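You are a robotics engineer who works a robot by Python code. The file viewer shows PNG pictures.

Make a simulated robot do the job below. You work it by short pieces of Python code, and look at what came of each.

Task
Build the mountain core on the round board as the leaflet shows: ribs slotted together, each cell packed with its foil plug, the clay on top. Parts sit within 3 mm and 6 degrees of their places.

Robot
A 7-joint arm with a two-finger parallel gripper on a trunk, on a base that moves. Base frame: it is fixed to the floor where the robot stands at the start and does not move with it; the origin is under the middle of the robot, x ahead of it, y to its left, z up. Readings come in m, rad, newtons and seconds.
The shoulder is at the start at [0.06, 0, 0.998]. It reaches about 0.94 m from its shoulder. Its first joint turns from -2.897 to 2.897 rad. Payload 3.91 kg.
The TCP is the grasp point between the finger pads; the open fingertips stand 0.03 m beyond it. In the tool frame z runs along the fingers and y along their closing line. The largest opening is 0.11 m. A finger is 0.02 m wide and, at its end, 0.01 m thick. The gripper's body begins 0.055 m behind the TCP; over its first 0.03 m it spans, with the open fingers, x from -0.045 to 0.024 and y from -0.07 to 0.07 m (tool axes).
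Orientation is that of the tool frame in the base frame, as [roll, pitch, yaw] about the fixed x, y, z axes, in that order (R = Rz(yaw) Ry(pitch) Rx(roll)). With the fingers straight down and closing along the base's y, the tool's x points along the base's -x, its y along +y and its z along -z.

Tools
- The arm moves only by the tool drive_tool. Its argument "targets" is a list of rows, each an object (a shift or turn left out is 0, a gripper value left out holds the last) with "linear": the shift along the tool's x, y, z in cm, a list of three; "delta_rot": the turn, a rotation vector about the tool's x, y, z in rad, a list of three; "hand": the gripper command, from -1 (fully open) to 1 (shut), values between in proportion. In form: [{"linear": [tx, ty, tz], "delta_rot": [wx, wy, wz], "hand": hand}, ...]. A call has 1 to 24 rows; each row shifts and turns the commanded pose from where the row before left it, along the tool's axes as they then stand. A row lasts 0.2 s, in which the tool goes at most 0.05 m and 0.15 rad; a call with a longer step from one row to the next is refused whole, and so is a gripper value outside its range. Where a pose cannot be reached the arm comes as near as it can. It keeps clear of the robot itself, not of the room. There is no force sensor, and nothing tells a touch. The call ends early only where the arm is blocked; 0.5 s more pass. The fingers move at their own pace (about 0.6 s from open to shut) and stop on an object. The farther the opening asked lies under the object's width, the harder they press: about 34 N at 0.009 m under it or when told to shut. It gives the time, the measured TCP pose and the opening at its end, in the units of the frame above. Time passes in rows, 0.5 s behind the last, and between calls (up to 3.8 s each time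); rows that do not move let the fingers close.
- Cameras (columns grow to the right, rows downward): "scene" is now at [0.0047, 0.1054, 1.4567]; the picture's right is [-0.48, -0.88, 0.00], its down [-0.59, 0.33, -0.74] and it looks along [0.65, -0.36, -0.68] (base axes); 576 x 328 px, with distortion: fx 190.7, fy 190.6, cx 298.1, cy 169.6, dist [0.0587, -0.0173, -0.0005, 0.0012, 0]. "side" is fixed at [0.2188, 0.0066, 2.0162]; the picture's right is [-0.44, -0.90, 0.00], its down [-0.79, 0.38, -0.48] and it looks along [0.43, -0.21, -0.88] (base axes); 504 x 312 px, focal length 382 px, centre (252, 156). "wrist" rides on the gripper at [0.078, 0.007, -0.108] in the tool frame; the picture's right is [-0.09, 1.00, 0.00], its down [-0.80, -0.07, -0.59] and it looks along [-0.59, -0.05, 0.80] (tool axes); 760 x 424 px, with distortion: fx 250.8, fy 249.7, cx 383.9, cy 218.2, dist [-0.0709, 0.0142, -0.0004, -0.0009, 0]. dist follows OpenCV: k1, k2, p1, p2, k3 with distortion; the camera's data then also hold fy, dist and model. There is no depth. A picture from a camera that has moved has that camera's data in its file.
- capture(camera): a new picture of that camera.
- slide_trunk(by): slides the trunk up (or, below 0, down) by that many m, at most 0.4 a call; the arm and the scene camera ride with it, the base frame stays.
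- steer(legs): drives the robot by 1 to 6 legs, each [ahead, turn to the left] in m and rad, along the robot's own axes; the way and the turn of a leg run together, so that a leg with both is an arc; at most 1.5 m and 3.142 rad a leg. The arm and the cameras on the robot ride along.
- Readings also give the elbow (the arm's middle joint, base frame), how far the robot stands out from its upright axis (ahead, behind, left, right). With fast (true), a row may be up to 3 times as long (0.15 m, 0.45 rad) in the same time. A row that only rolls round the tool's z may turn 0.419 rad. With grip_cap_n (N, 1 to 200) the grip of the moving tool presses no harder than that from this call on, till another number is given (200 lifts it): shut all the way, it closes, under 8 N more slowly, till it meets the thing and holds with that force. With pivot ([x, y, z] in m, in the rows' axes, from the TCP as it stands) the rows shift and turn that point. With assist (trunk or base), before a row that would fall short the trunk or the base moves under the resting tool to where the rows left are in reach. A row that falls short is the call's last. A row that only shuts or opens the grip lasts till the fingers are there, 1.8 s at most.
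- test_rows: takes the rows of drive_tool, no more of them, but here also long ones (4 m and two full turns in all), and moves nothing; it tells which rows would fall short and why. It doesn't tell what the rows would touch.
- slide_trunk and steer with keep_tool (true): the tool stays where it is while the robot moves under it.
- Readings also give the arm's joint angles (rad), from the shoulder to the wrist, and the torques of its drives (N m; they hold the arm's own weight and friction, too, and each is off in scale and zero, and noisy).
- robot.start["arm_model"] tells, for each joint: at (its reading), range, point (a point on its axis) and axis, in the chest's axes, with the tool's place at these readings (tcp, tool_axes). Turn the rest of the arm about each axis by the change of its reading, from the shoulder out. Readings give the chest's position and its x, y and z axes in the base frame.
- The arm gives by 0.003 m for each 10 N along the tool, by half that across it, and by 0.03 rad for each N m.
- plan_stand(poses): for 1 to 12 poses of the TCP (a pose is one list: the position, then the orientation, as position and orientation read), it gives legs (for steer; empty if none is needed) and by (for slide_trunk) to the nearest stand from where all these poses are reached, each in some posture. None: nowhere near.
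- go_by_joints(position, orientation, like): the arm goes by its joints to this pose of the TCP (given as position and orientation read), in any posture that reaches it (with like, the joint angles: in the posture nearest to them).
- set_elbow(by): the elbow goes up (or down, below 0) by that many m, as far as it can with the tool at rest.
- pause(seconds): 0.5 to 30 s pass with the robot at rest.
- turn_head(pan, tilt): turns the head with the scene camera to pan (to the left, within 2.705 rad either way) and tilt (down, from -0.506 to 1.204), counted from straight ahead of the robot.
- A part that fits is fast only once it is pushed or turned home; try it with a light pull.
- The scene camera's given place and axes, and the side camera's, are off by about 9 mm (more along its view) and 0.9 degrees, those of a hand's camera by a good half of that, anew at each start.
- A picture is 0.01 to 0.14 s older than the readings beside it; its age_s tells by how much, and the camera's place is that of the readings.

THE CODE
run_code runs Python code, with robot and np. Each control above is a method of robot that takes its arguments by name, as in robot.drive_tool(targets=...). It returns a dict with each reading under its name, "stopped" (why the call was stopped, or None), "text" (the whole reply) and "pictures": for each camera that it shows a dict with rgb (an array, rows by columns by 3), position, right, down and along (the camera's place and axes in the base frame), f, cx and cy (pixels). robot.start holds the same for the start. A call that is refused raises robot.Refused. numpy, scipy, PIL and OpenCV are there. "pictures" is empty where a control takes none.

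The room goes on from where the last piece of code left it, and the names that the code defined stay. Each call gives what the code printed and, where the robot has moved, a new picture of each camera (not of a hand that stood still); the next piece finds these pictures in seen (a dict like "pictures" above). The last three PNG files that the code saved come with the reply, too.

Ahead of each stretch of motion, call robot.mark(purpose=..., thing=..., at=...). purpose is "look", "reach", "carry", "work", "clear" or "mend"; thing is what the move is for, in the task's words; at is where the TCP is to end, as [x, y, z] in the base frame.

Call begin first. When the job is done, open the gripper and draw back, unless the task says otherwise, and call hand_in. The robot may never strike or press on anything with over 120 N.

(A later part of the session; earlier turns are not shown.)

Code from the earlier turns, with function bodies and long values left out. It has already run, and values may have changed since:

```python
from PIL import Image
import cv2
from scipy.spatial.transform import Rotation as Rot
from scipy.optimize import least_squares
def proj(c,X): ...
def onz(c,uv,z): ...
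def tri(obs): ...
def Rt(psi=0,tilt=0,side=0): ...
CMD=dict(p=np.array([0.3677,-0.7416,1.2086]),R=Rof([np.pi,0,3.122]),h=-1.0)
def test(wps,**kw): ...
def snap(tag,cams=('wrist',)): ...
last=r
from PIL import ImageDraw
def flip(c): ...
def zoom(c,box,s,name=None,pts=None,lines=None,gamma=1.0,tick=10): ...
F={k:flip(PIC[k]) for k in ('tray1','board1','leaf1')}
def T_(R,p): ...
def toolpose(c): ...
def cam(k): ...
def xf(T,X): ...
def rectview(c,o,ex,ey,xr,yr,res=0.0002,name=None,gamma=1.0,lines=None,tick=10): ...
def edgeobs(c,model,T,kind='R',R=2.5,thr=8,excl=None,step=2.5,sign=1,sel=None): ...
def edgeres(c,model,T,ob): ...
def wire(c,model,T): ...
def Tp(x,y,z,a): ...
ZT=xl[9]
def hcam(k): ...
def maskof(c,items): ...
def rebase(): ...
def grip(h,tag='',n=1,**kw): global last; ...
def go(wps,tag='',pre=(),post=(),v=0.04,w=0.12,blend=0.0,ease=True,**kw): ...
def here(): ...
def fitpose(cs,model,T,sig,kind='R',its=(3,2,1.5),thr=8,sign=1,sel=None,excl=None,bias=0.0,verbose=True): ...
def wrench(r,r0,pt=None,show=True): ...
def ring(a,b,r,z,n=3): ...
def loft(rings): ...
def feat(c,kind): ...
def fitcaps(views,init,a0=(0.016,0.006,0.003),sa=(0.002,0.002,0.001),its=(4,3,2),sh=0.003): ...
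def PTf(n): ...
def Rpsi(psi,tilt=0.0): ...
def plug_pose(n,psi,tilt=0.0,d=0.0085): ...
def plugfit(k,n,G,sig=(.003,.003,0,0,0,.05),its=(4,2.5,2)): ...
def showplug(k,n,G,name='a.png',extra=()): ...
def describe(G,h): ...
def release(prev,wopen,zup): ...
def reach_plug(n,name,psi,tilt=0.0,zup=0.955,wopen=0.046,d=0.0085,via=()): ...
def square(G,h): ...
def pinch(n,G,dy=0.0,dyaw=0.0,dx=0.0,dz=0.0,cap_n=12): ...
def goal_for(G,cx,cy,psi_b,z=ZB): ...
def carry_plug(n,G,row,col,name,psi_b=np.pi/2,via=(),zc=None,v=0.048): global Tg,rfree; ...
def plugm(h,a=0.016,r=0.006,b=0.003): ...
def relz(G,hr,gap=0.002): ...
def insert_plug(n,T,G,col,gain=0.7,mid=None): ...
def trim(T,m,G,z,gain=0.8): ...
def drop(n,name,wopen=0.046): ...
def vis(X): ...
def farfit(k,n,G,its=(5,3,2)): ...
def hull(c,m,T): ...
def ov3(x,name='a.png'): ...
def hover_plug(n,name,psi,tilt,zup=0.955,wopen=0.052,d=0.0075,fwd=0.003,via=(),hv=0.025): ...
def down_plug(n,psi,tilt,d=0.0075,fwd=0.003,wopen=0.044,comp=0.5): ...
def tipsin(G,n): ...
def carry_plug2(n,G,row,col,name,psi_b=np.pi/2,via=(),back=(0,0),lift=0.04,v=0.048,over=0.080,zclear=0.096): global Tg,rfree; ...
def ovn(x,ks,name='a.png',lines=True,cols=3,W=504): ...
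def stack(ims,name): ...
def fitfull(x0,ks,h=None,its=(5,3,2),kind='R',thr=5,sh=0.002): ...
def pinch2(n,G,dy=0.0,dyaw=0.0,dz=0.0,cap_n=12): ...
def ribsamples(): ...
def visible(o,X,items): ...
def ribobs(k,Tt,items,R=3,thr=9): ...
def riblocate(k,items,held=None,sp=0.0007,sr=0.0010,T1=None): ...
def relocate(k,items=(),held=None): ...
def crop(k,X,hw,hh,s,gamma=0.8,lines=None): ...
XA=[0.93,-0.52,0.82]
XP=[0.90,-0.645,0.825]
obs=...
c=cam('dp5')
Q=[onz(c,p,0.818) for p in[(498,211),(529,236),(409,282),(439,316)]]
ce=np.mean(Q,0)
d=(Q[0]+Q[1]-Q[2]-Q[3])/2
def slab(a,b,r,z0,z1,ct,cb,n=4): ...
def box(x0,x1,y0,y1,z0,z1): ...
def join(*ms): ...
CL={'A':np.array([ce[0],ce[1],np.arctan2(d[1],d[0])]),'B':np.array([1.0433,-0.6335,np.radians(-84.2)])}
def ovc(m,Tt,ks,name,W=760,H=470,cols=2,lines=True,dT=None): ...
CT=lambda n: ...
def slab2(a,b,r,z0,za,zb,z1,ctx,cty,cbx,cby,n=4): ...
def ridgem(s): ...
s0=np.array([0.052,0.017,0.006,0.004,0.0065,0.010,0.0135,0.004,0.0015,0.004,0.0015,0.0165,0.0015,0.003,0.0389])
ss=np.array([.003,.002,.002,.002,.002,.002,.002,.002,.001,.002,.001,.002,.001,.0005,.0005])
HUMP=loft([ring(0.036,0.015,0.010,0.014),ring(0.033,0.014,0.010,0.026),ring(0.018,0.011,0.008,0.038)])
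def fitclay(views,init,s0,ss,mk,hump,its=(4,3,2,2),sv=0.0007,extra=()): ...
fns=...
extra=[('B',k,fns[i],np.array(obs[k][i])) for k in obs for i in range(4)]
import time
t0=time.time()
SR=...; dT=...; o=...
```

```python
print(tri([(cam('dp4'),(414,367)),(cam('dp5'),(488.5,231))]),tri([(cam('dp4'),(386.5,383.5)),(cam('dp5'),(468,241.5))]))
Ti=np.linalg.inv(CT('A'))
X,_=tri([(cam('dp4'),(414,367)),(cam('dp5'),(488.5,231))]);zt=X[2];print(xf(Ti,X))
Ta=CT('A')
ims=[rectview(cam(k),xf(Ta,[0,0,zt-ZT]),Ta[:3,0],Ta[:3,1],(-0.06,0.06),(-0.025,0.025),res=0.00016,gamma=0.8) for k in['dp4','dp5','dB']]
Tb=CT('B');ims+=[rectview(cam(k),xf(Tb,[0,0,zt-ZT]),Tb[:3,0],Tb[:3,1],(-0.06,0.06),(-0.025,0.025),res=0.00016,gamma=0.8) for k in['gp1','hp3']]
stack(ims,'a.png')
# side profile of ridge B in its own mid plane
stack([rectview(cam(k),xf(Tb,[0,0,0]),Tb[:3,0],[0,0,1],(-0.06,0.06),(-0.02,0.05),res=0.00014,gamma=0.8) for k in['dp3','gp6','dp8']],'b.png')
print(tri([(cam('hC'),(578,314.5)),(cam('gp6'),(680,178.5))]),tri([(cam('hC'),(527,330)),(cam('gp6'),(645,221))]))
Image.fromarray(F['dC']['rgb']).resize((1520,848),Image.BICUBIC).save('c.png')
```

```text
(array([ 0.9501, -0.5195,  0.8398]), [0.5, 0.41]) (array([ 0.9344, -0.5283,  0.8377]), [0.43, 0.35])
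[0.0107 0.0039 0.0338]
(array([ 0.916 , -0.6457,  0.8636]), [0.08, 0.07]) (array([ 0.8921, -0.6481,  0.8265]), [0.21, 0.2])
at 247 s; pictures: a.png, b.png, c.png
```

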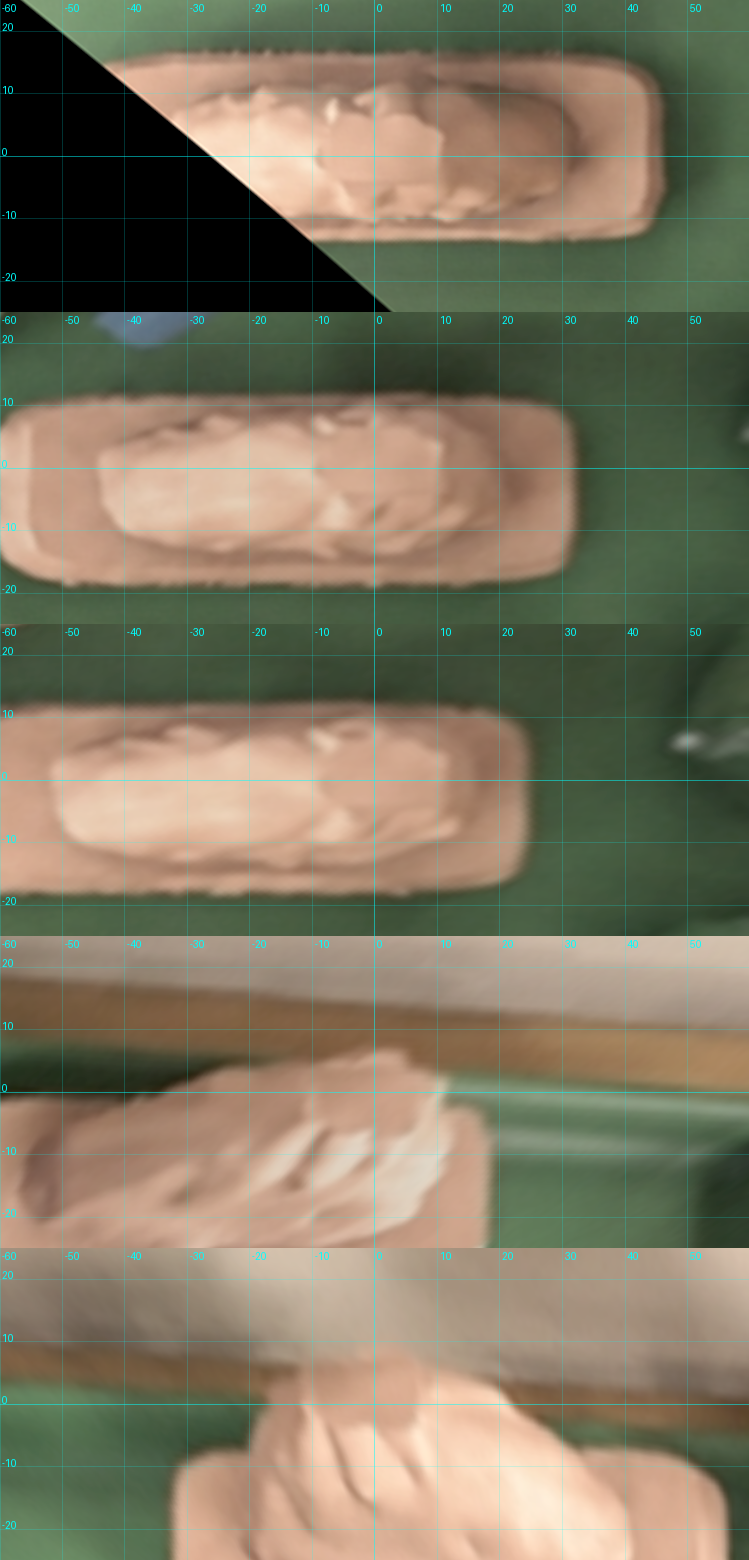

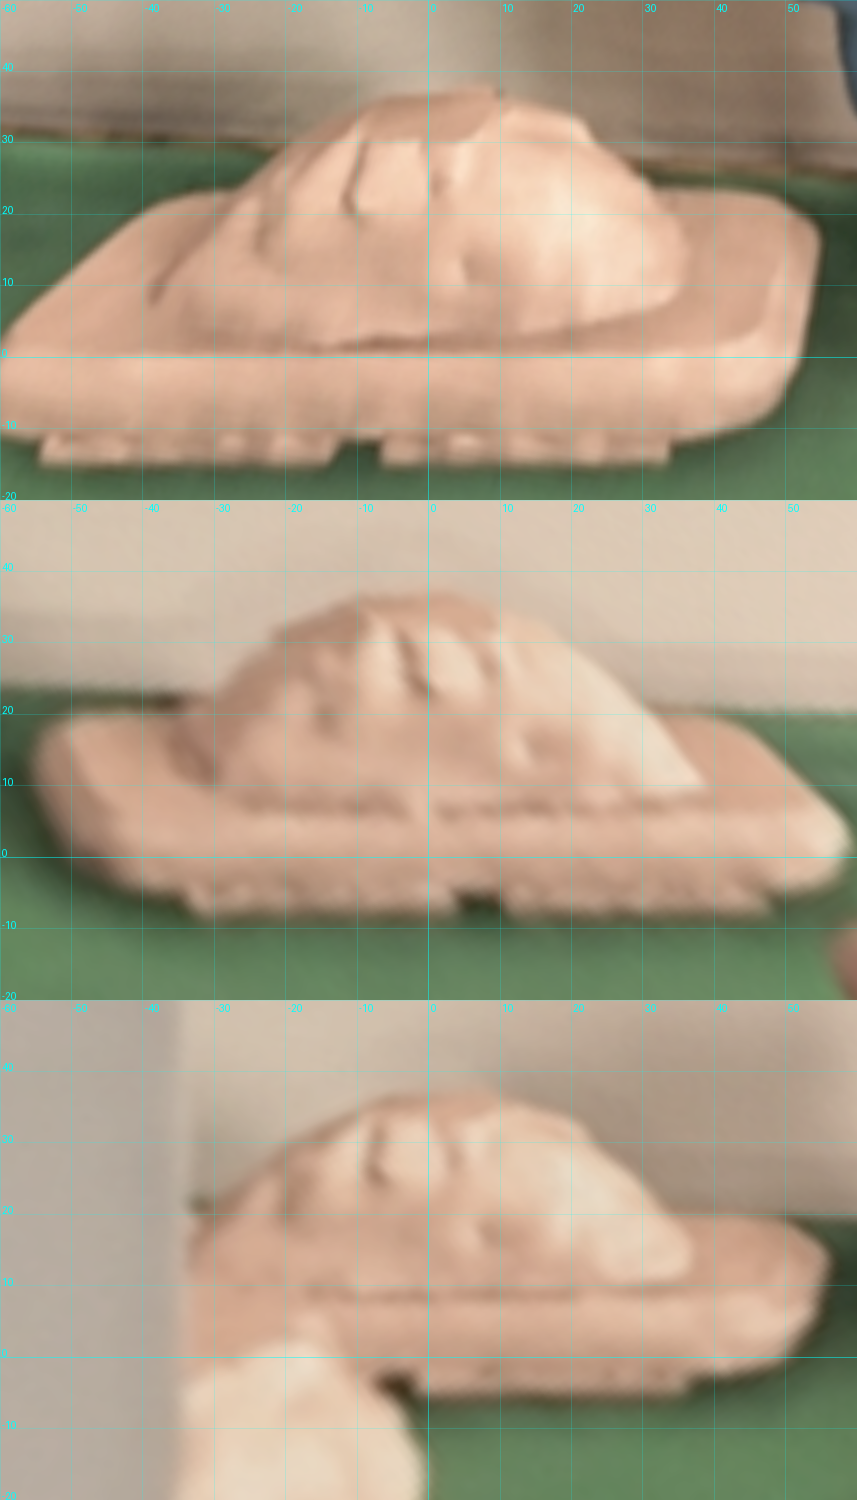

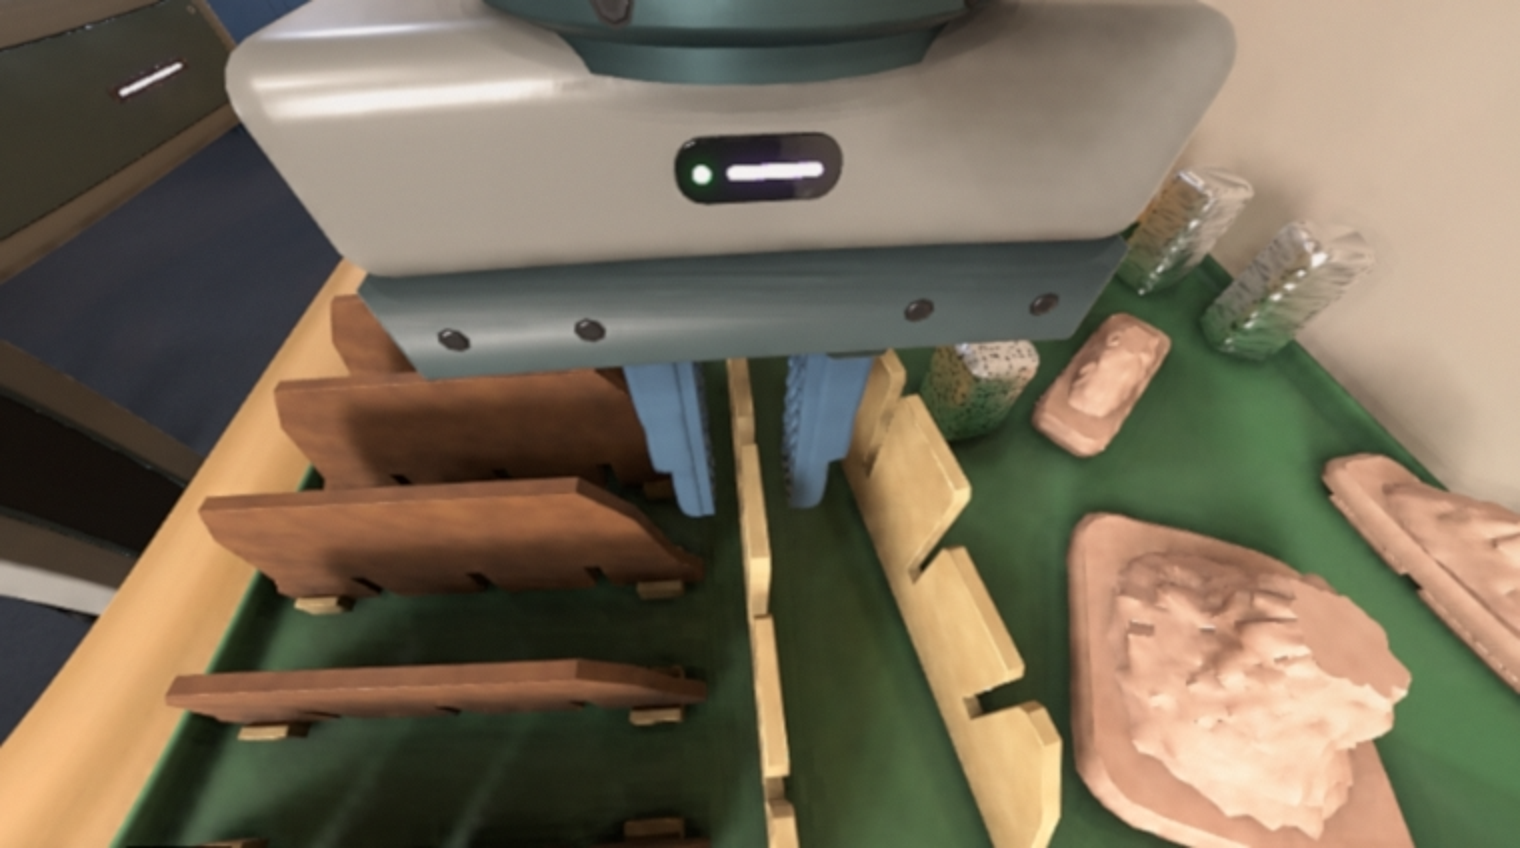

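```python
c=cam('hC');Q=np.array([onz(c,p,0.818) for p in[(505,277),(598,303),(499,392),(622,428)]]);print(np.round(Q,4))
ce=Q.mean(0);d=(Q[0]+Q[1]-Q[2]-Q[3])/2;d2=(Q[1]+Q[3]-Q[0]-Q[2])/2;print(ce,np.degrees(np.arctan2(d[1],d[0])),np.linalg.norm(d),np.linalg.norm(d2),robot.start['width'])
CL['P']=np.array([ce[0],ce[1],np.arctan2(d[1],d[0])])
peakm=lambda s:slab2(*s[:11])
sp0=np.array([0.053,0.046,0.010,0.0042,0.0068,0.0097,0.013,0.003,0.003,0.002,0.002])
MOUNT=loft([ring(0.042,0.038,0.02,0.014),ring(0.024,0.022,0.012,0.042),ring(0.02,0.02,0.012,0.060)])
ovc(join(peakm(sp0),MOUNT),CT('P'),['hC','dC','tray1','gp6','dB','dp5'],'a.png')
```

```text
[[ 0.8931 -0.5962  0.818 ]
 [ 0.9775 -0.6288  0.818 ]
 [ 0.8564 -0.6914  0.818 ]
 [ 0.944  -0.7207  0.818 ]]
[ 0.9177 -0.6593  0.818 ] 69.45525617739037 0.09987440081919322 0.09141590387420301 0.1105
at 247 s; pictures: a.png
```

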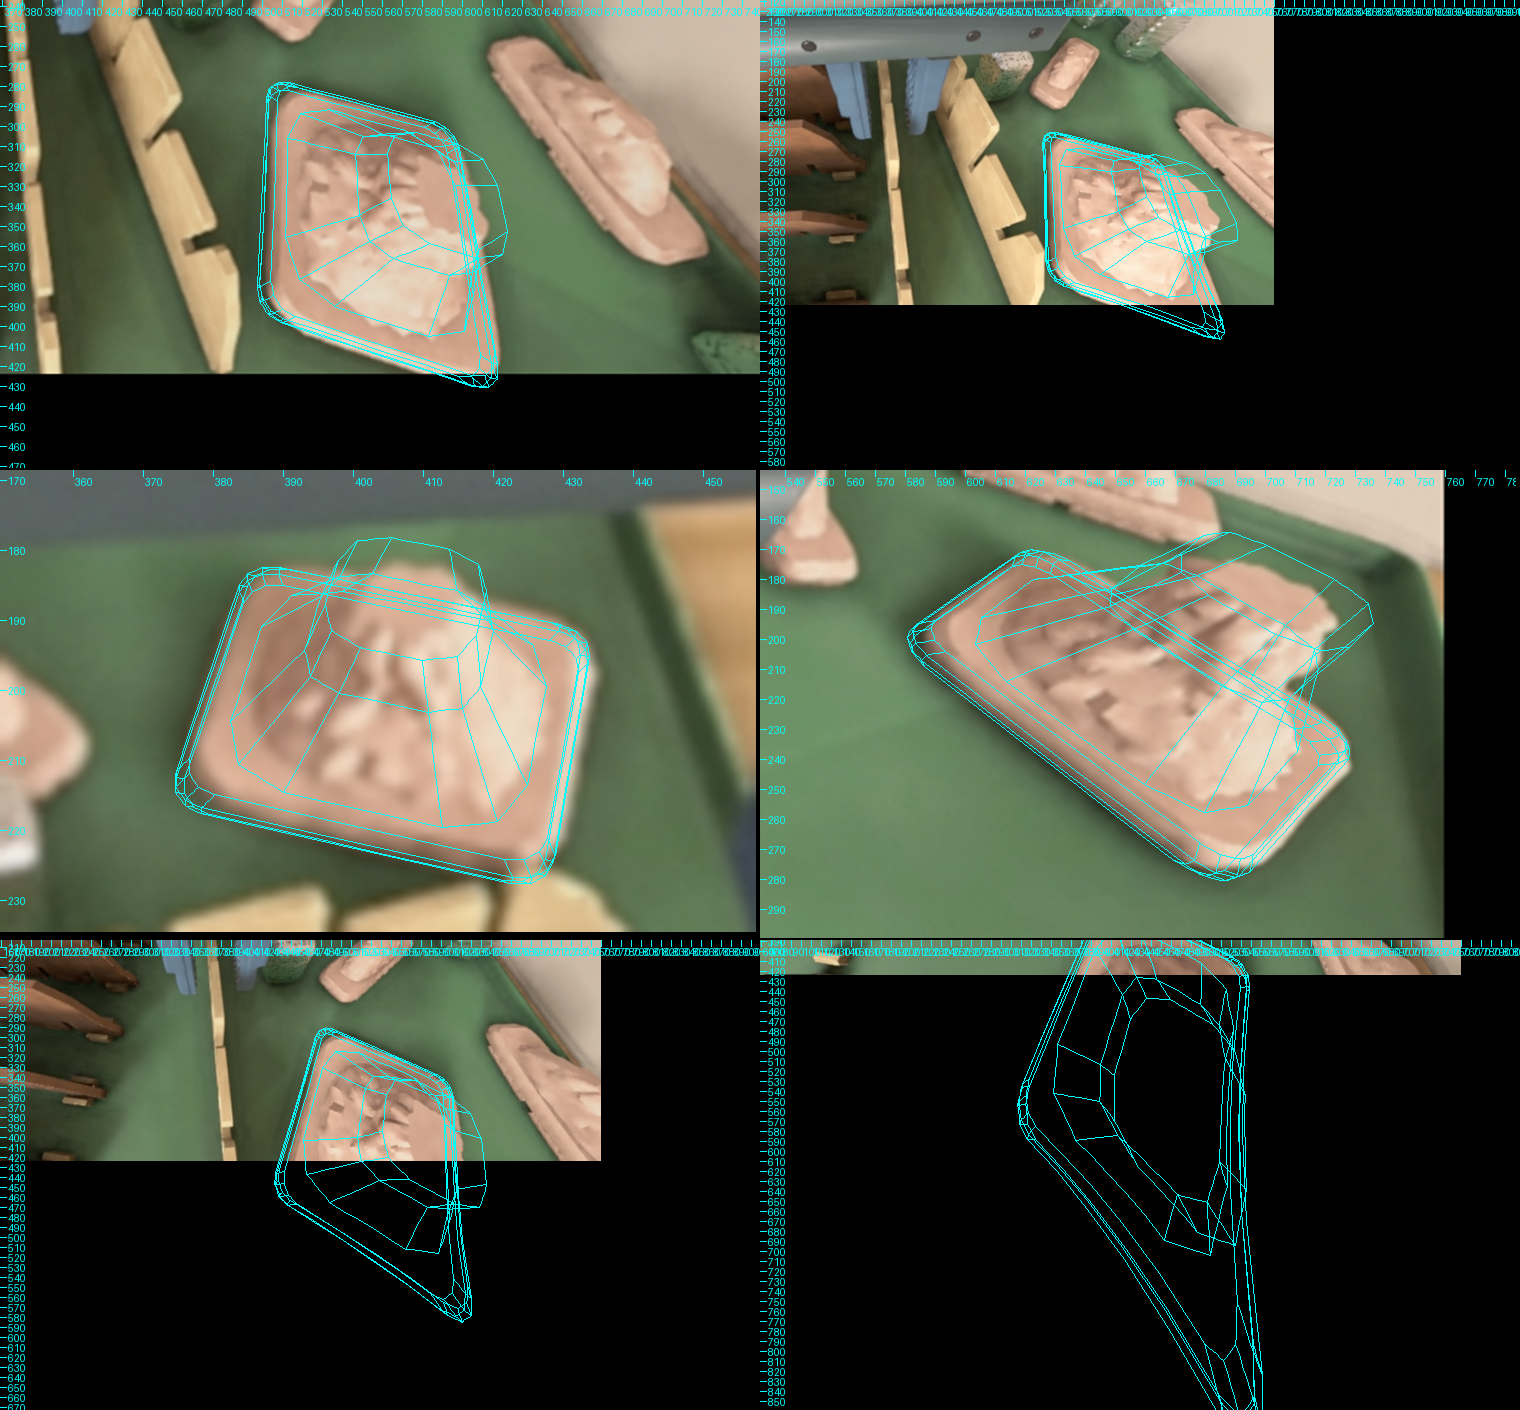

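```python
CL['P']=CL['P']+[0.001,-0.0015,0]
SP,o,dT=fitclay({'P':['hC','dC','tray1','gp6','dp6','dB','dp5','gp1','dp2']},CL,sp0,np.array([.003,.003,.003,.001,.001,.001,.001,.001,.001,.001,.001]),peakm,MOUNT,its=(5,3,2,2));CL.update(o)
ovc(peakm(SP),CT('P'),['hC','dC','tray1','gp6'],'a.png',dT=dT)
def plan(polys,name,xr=(0.83,1.11),yr=(-0.78,-0.42),res=0.0004):
    im=Image.new('RGB',(int((yr[1]-yr[0])/res),int((xr[1]-xr[0])/res)),'white');d=ImageDraw.Draw(im)
    for P_,col in polys:
        q=[((yr[1]-p[1])/res,(xr[1]-p[0])/res) for p in P_];d.line(q+q[:1],fill=col)
    im.save(name)
polys=[(xf(CT(n),ring(*s[:3],0,4)),'brown') for n,s in[('A',SR),('B',SR),('P',SP)]]
for n in 'AB':
    for sg in(-1,1):
        for w in(0.065,0.074): polys.append((xf(CT(n),[(sg*0.055,-.01,0),(sg*w,-.01,0),(sg*w,.01,0),(sg*0.055,.01,0)]),'blue'))
plan(polys,'b.png')
```

```text
shape mm [53.4 45.5 18.1  4.3  5.5  8.1 13.6  2.8  2.8  0.8  0.3] med 0.24
P [ 0.9202 -0.6615  1.2044] 69.01 [258, 214, 90, 149, 144, 249, 149, 140, 150]
{'dB': [0.3, 0.1, 1.0], 'dC': [0.4, 0.1, -0.5], 'dp2': [0.7, -0.1, -1.3], 'dp5': [-0.0, -0.1, 0.5], 'dp6': [-0.9, -0.3, 0.2], 'gp1': [-1.0, 0.4, -1.7], 'gp6': [-0.3, 0.1, 0.0], 'hC': [0.3, 0.1, -0.1], 'tray1': [0.1, -0.3, 0.0]}
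at 247 s; pictures: a.png, b.png
```

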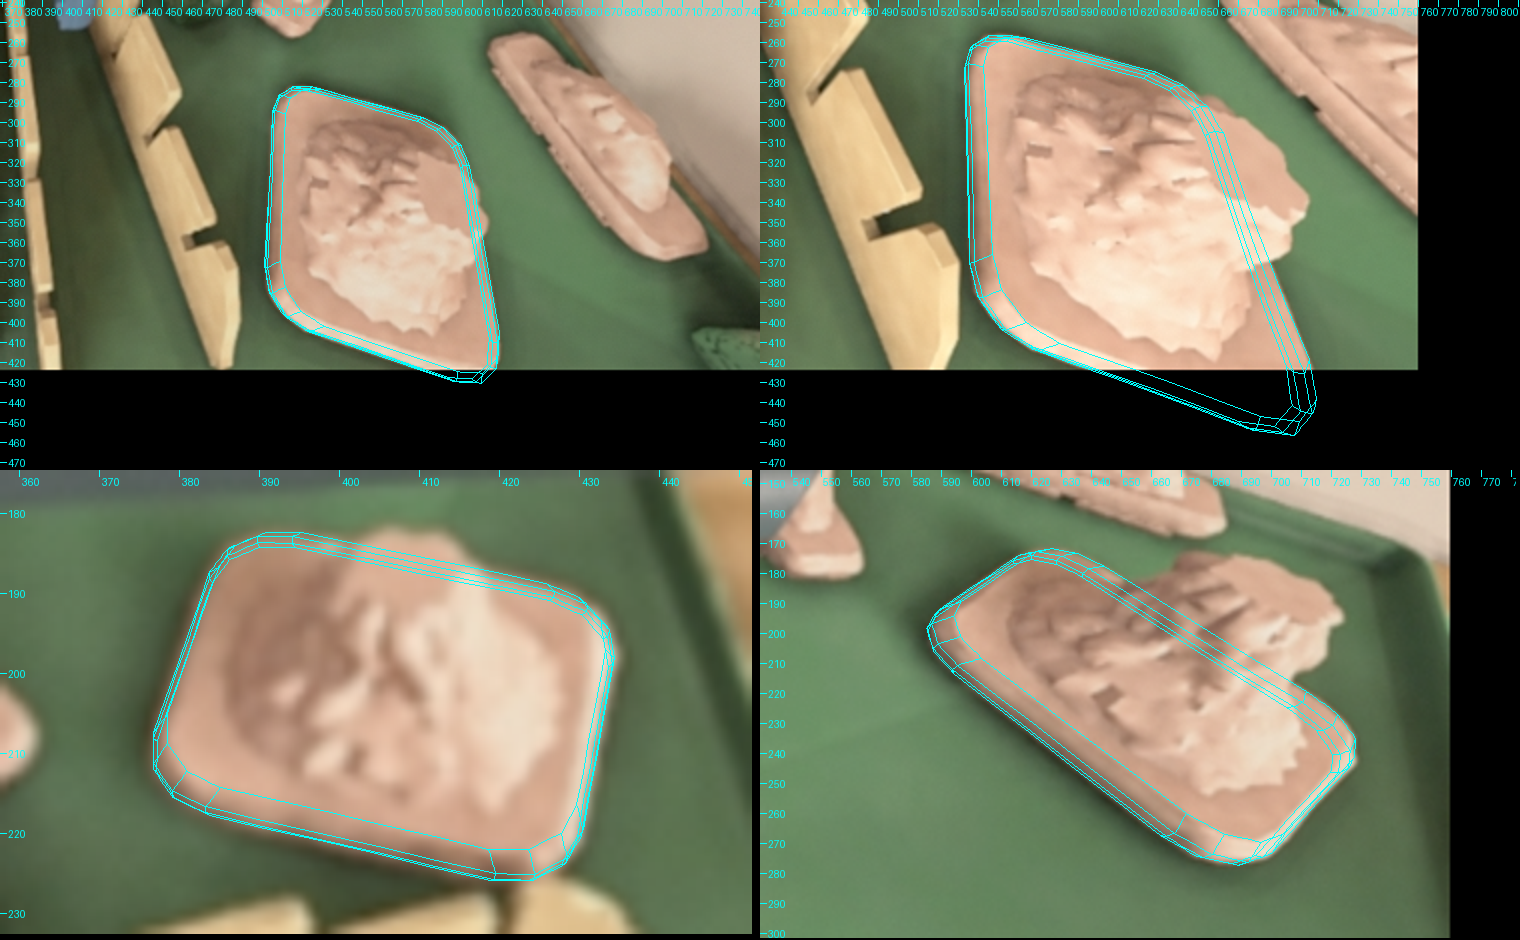

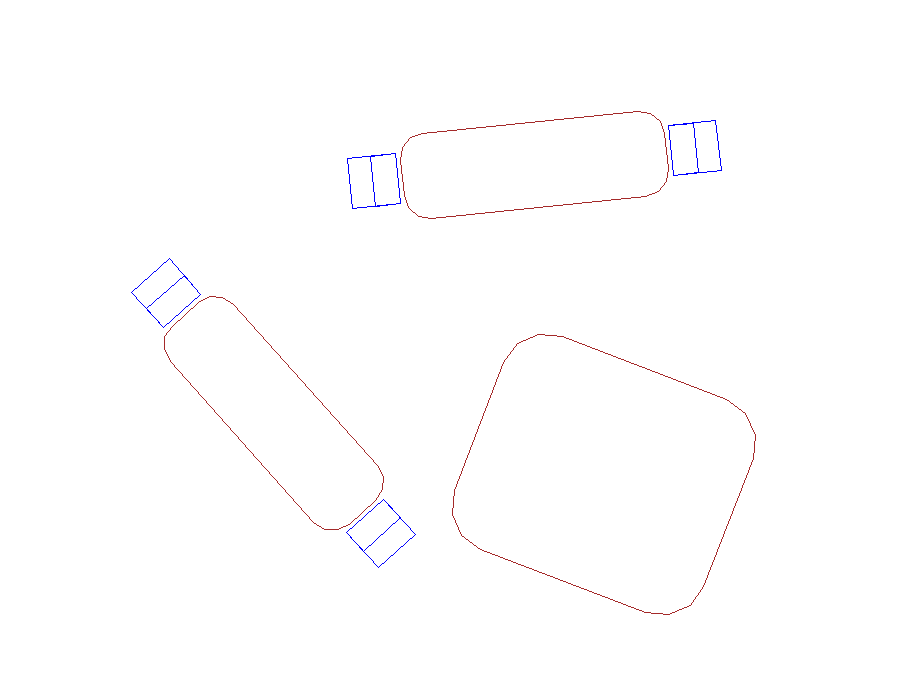

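```python
RIDGE=ridgem(SR);PEAK=peakm(SP)
def clay_pose(n,psi,tilt,ztip,fwd=0.0):
    R=Rt(psi,tilt);tip=np.array([CL[n][0],CL[n][1],ZT+ztip])+fwd*np.array([np.cos(psi),np.sin(psi),0]);return tip-R[:,2]*0.030,R
def showclay(k,m,G,name='a.png',box=(240,150,520,350),s=5,extra=()):
    zoom(F[k],box,s,name,lines=wire(hcam(k),m,G)+list(extra),gamma=0.8)
def clayinfo(G):
    print('part origin in tool mm',np.round(G[:3,3]*1e3,2),'long axis in tool',np.round(G[:3,0],4),'tips in part mm',np.round(xf(np.linalg.inv(G),[[0.01,0,0.03],[-0.01,0,0.03]])*1e3,1).tolist())
def hover_clay(n,name,m,psi,tilt,ztip,hv=0.018,zup=0.955,fwd=0.0,via=(),pre=(-0.002,0,0)):
    p0=here();pg,Rg=clay_pose(n,psi,tilt,ztip,fwd);robot.mark(purpose='reach',thing=name,at=[float(a) for a in pg]);pg=pg+pre
    q=pg+(p0-pg)*[1,1,0]*0.04
    go([([p0[0],p0[1],zup],None,None)]+list(via)+[([q[0],q[1],0.925],Rg,-1.0),(pg+[0,0,hv+0.02],Rg,None),(pg+[0,0,hv],Rg,None)],'to '+n,v=[0.035]+[0.048]*len(via)+[0.048,0.035,0.018],w=0.14,blend=0.5)
    k='h_'+n;F[k]=flip(snap(k));G=np.linalg.inv(toolpose(F[k]))@CT(n);clayinfo(G);showclay(k,m,G);return G
psiA=CL['A'][2]-np.pi/2;pg,Rg=clay_pose('A',psiA,0,0.0025);p0=here()
t=test([([p0[0],p0[1],0.955],None,None),([pg[0],pg[1],0.925],Rg,None),(pg,Rg,None)],v=0.12,w=0.4)
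if 'every row' in t['text']: G=hover_clay('A','first clay ridge',RIDGE,psiA,0.0,0.0025)
```

```text
8 every row is in reach
to A rows 17
t 250.6 pos [ 0.9455 -0.5294  0.8575] meas-cmd [ 2.52  0.3   0.92  0.07 -0.    0.32] w 0.11 stop None
   q [0.272, 1.161, 0.365, 1.025, -0.394, 1.018, 0.909] tau [0.5, -20.48, 2.1, -4.9, 0.0, -0.06, 0.05]
part origin in tool mm [-0.21 -0.84 51.44] long axis in tool [-0.0055  1.      0.0005] tips in part mm [[0.8, 10.2, 21.5], [0.9, -9.8, 21.4]]
at 251 s; pictures: scene, wrist, side, a.png
```

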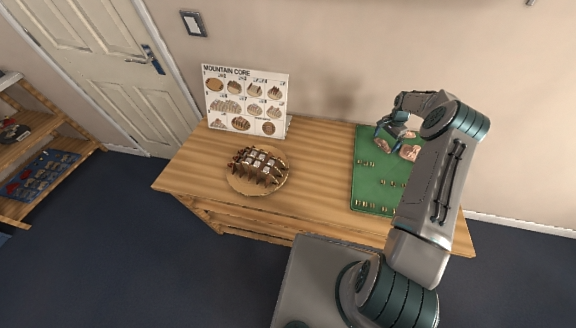

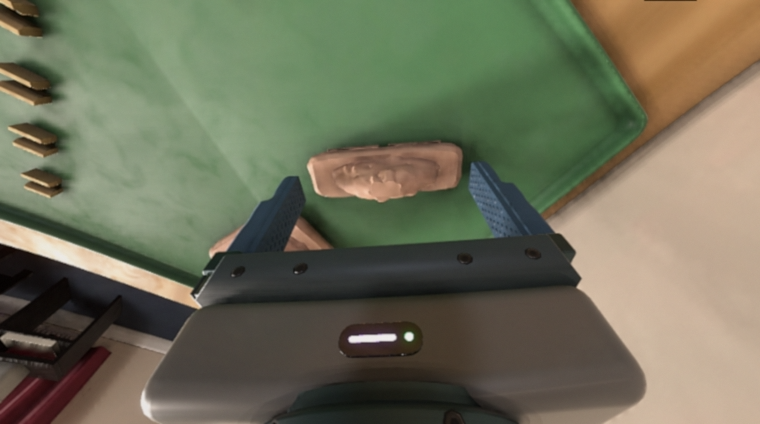

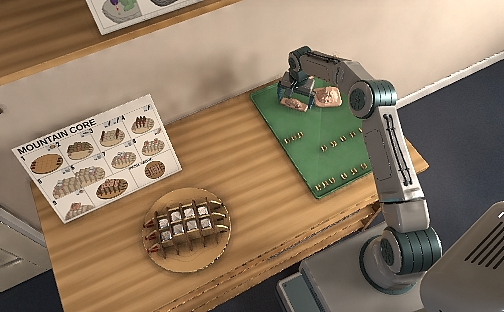

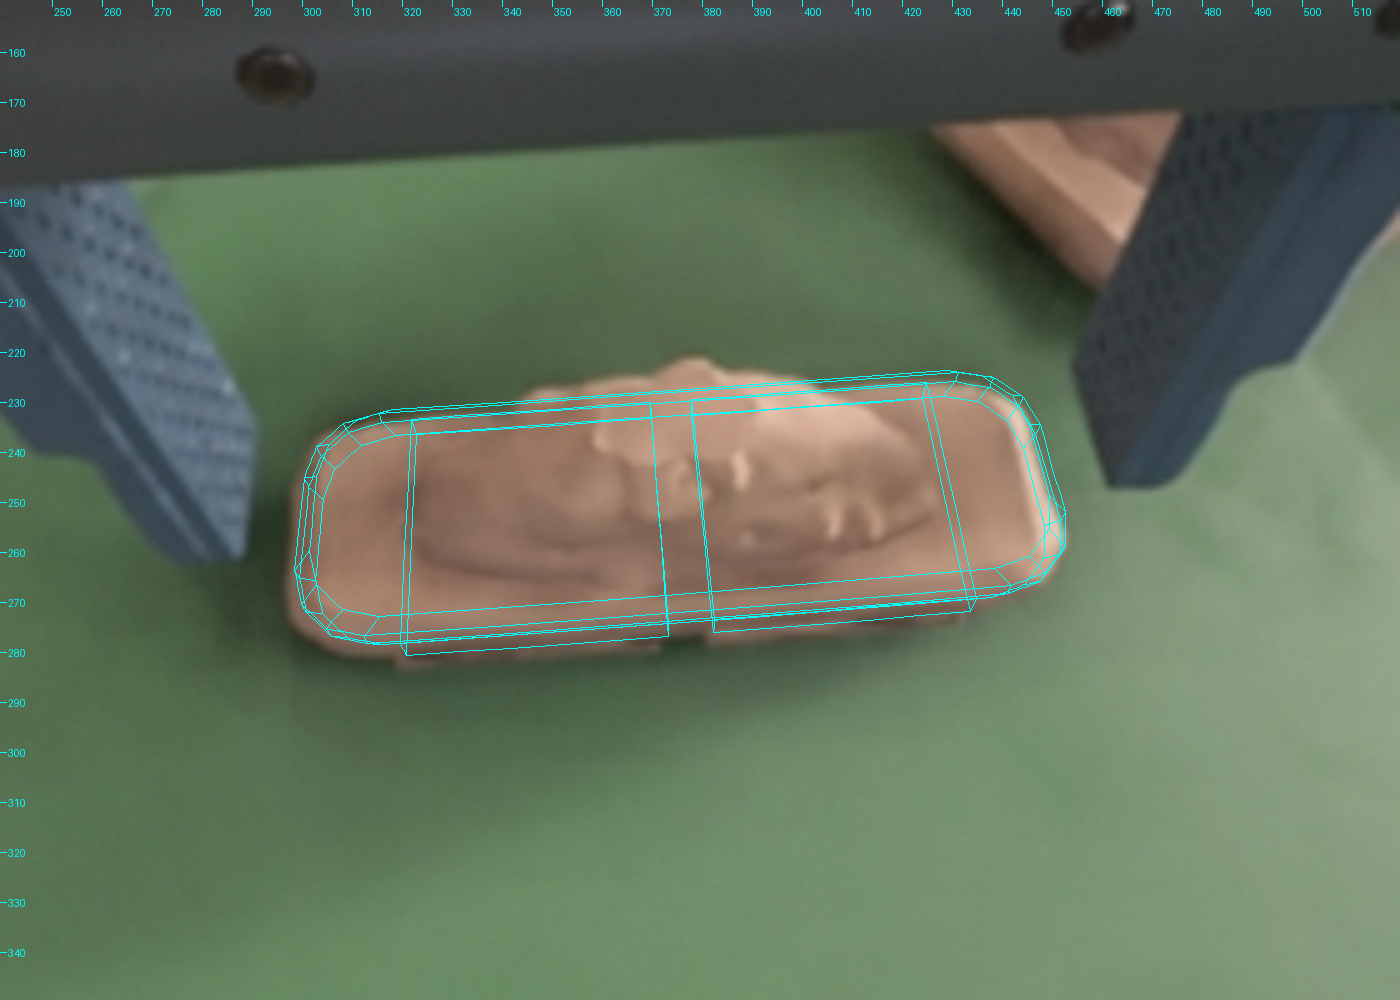

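```python
def clayfit(k,m,hump,G,sig=(.003,.003,0,0,0,.03),kind='RG',its=(4,2.5,2),thr=4,sign=1,excl=None):
    c=hcam(k);ex=maskof(c,[(hump,G)]);inner=maskof(c,[(m,G)]);ex=cv2.dilate(ex&(1-cv2.dilate(inner,np.ones((3,3),np.uint8))),np.ones((11,11),np.uint8))
    if excl is not None: ex=ex|excl
    return fitpose([c],m,G,sig,kind=kind,thr=thr,its=its,excl=[ex],sign=sign)
G2=clayfit('h_A',RIDGE,HUMP,G);clayinfo(G2)
G3=clayfit('h_A',RIDGE,HUMP,G2,sig=(.003,.003,.003,0,0,.03));clayinfo(G3)
showclay('h_A',RIDGE,G2,box=(270,205,480,300),s=7);zoom(F['h_A'],(270,205,480,300),7,'b.png',gamma=0.6)
# finger tips as the camera should see them
c=hcam('h_A');print(np.round(proj(c,[[.01,.055,.03],[-.01,.055,.03],[.01,-.055,.03],[-.01,-.055,.03]]),1))
```

```text
fit n [108] med 0.27 d mm [1.33 1.59 0.  ] deg [0.  0.  0.1] sd [0.09 0.05 0.  ] [0.  0.  0.1]
part origin in tool mm [ 1.37  0.5  51.45] long axis in tool [-0.0037  1.      0.0005] tips in part mm [[-0.5, 8.6, 21.5], [-0.5, -11.4, 21.4]]
fit n [106] med 0.27 d mm [ 0.01 -0.12 -0.33] deg [ 0.    0.   -0.01] sd [0.09 0.11 0.24] [0.  0.  0.1]
part origin in tool mm [ 1.25  0.51 51.78] long axis in tool [-0.004   1.      0.0005] tips in part mm [[-0.6, 8.7, 21.8], [-0.5, -11.3, 21.8]]
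[[289.2 261.4]
 [292.5 234.2]
 [459.8 247.7]
 [451.8 222.2]]
at 251 s; pictures: a.png, b.png
```

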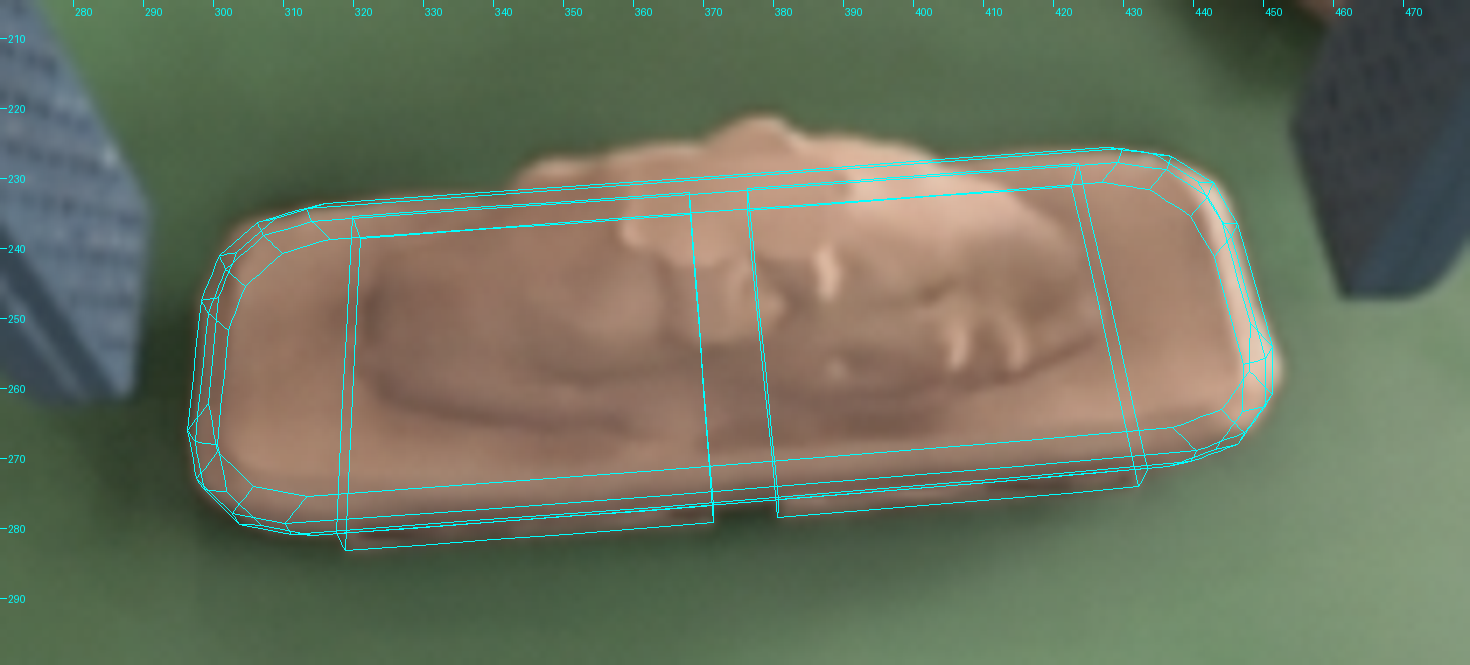

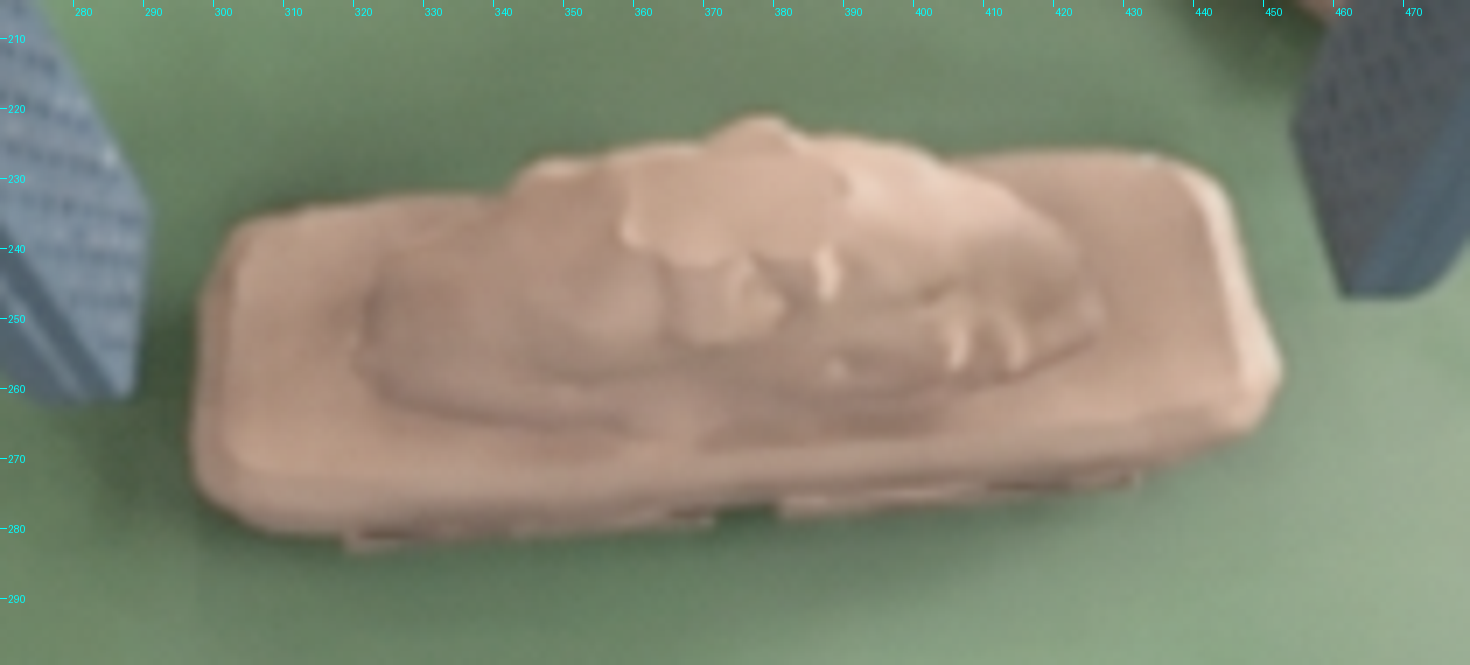

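```python
def down_clay(n,m,hump,G,ztip,fwd=0.0,dyc=0.0002,turn=True):
    """from the hover picture: shift so that the tips end at ztip on the part's middle"""
    rebase();R=CMD['R'];Tw=T_(R,CMD['p'])@G;tip=CMD['p']+R[:,2]*0.030
    u=np.cross(R[:,1],[0,0,1.]);u/=np.linalg.norm(u)
    goal=Tw[:3,3]+[0,0,ztip]+u*fwd+R[:,1]*dyc
    ax=Tw[:3,0]*np.sign(Tw[:3,0]@R[:,1]);a=np.arctan2(np.cross(R[:,1],ax)[2],R[:,1]@ax) if turn else 0.0
    Rn=Rot.from_euler('z',a).as_matrix()@R;p=goal-Rn[:,2]*0.030;print('shift mm',np.round((p-CMD['p'])*1e3,1),'turn',round(np.degrees(a),2))
    go([([p[0],p[1],CMD['p'][2]-0.004],Rn,None),(p,Rn,None)],'down',v=0.007,contact=True)
    k='d_'+n;F[k]=flip(snap(k));G=np.linalg.inv(toolpose(F[k]))@toolpose(F['h_'+n])@G;clayinfo(G)
    G=clayfit(k,m,hump,G);clayinfo(G);showclay(k,m,G,box=(260,190,490,300),s=6);return G
r0=last
G=down_clay('A',RIDGE,HUMP,G2,0.0028);wrench(last,r0,here());zoom(F['d_A'],(260,190,490,300),6,'b.png',gamma=0.6)
```

```text
shift mm [ -0.4   1.5 -18.6] turn -0.21
down rows 4
t 251.9 pos [ 0.9461 -0.5289  0.8376] meas-cmd [ 3.81 -0.67 -0.38  0.03 -0.13  0.48] w 0.11 stop None
   q [0.281, 1.201, 0.391, 1.012, -0.435, 0.998, 0.929] tau [0.72, -20.17, 2.24, -5.17, 0.13, 0.1, -0.01]
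part origin in tool mm [ 1.59 -0.7  31.84] long axis in tool [-0.004   1.      0.0017] tips in part mm [[0.7, 8.4, 1.8], [0.7, -11.6, 1.9]]
fit n [93] med 0.21 d mm [ 0.42 -0.02  0.  ] deg [ 0.    0.   -0.03] sd [0.12 0.04 0.  ] [0.   0.   0.09]
part origin in tool mm [ 1.57 -0.28 31.84] long axis in tool [-0.0045  1.      0.0017] tips in part mm [[0.2, 8.4, 1.8], [0.3, -11.6, 1.9]]
force on tool (board axes) [ 0.33  0.25 -0.27 -0.17 -0.11 -0.05]
at 252 s; pictures: scene, wrist, side, a.png, b.png
```

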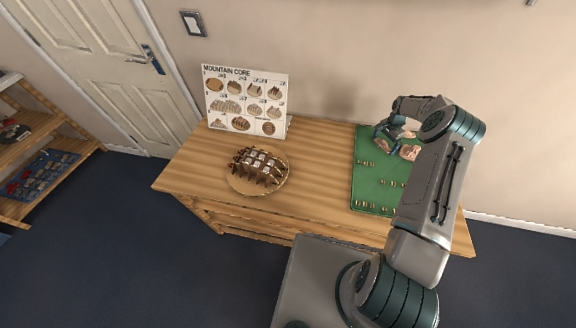

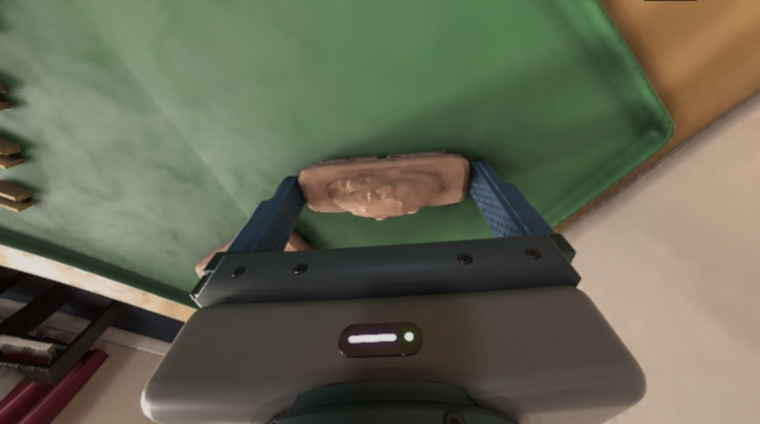

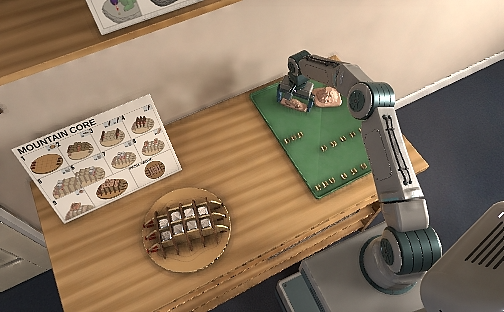

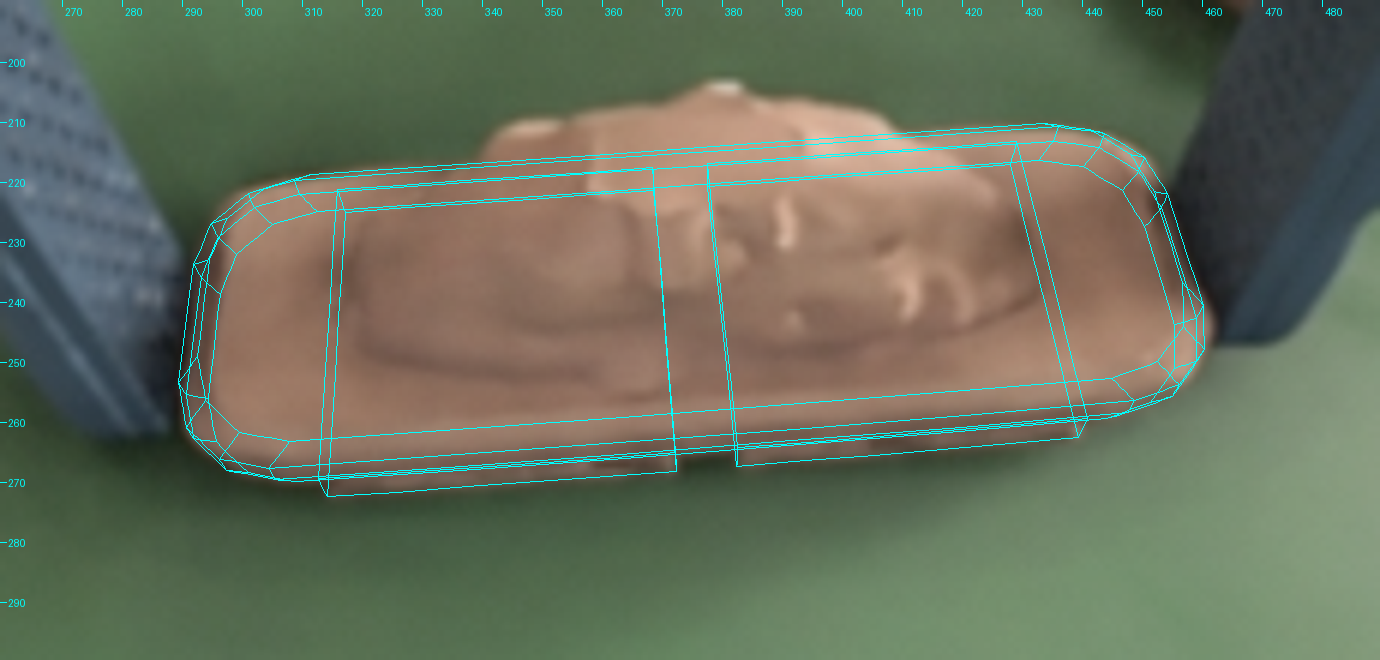

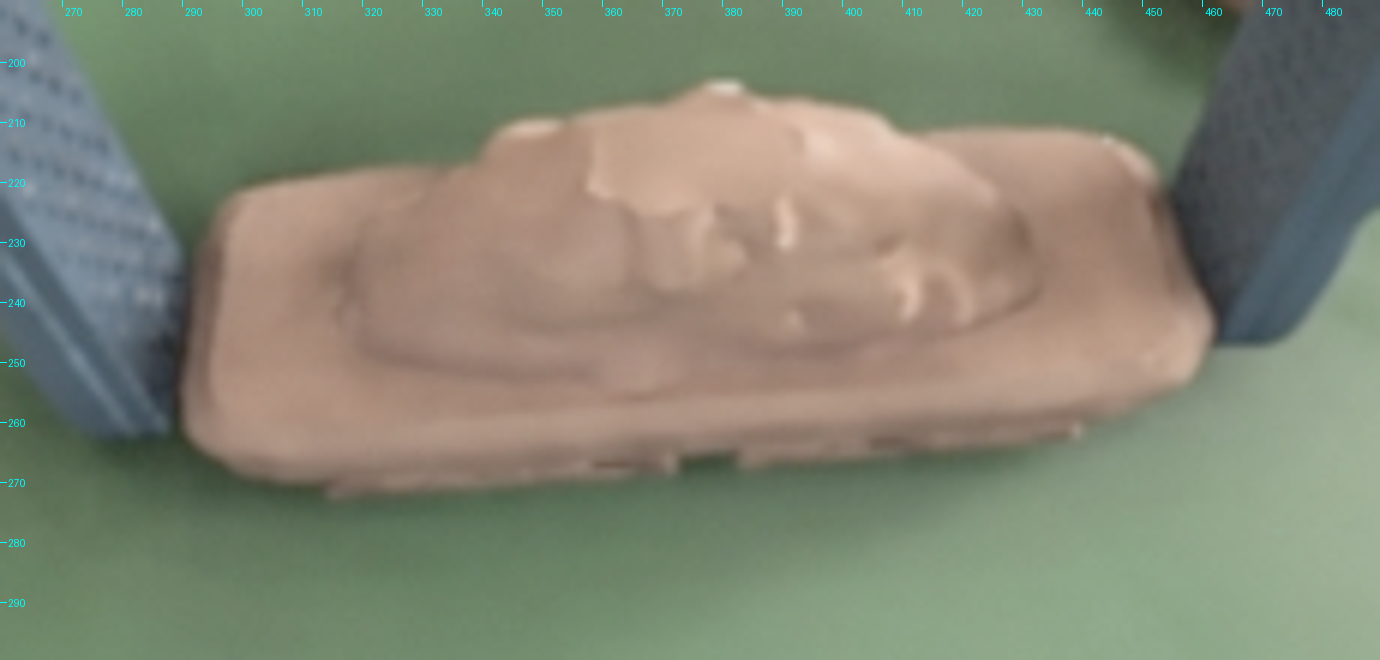

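```python
def grip_clay(n,m,hump,G,cap_n=15):
    grip(1.0,'pinch',grip_cap_n=cap_n);k='g_'+n;F[k]=flip(snap(k));G=np.linalg.inv(toolpose(F[k]))@toolpose(F['d_'+n])@G
    G=clayfit(k,m,hump,G,its=(2.5,2));clayinfo(G);showclay(k,m,G,box=(250,170,500,320),s=6);return G
G=grip_clay('A',RIDGE,HUMP,G)
```

```text
t 252.6 pos [ 0.9461 -0.5286  0.8374] meas-cmd [ 3.76 -0.35 -0.43 -0.03 -0.08  0.13] w 0.1074 stop None
   q [0.279, 1.201, 0.389, 1.011, -0.433, 1.0, 0.934] tau [0.02, -19.91, 2.46, -4.99, 0.14, 0.15, 0.05]
fit n [88] med 0.25 d mm [0.63 0.01 0.  ] deg [ 0.    0.   -0.07] sd [0.16 0.05 0.  ] [0.   0.   0.09]
part origin in tool mm [ 1.2   0.01 31.85] long axis in tool [0.0008 1.     0.0005] tips in part mm [[-0.0, 8.8, 1.8], [-0.0, -11.2, 1.9]]
at 253 s; pictures: scene, wrist, side, a.png
```

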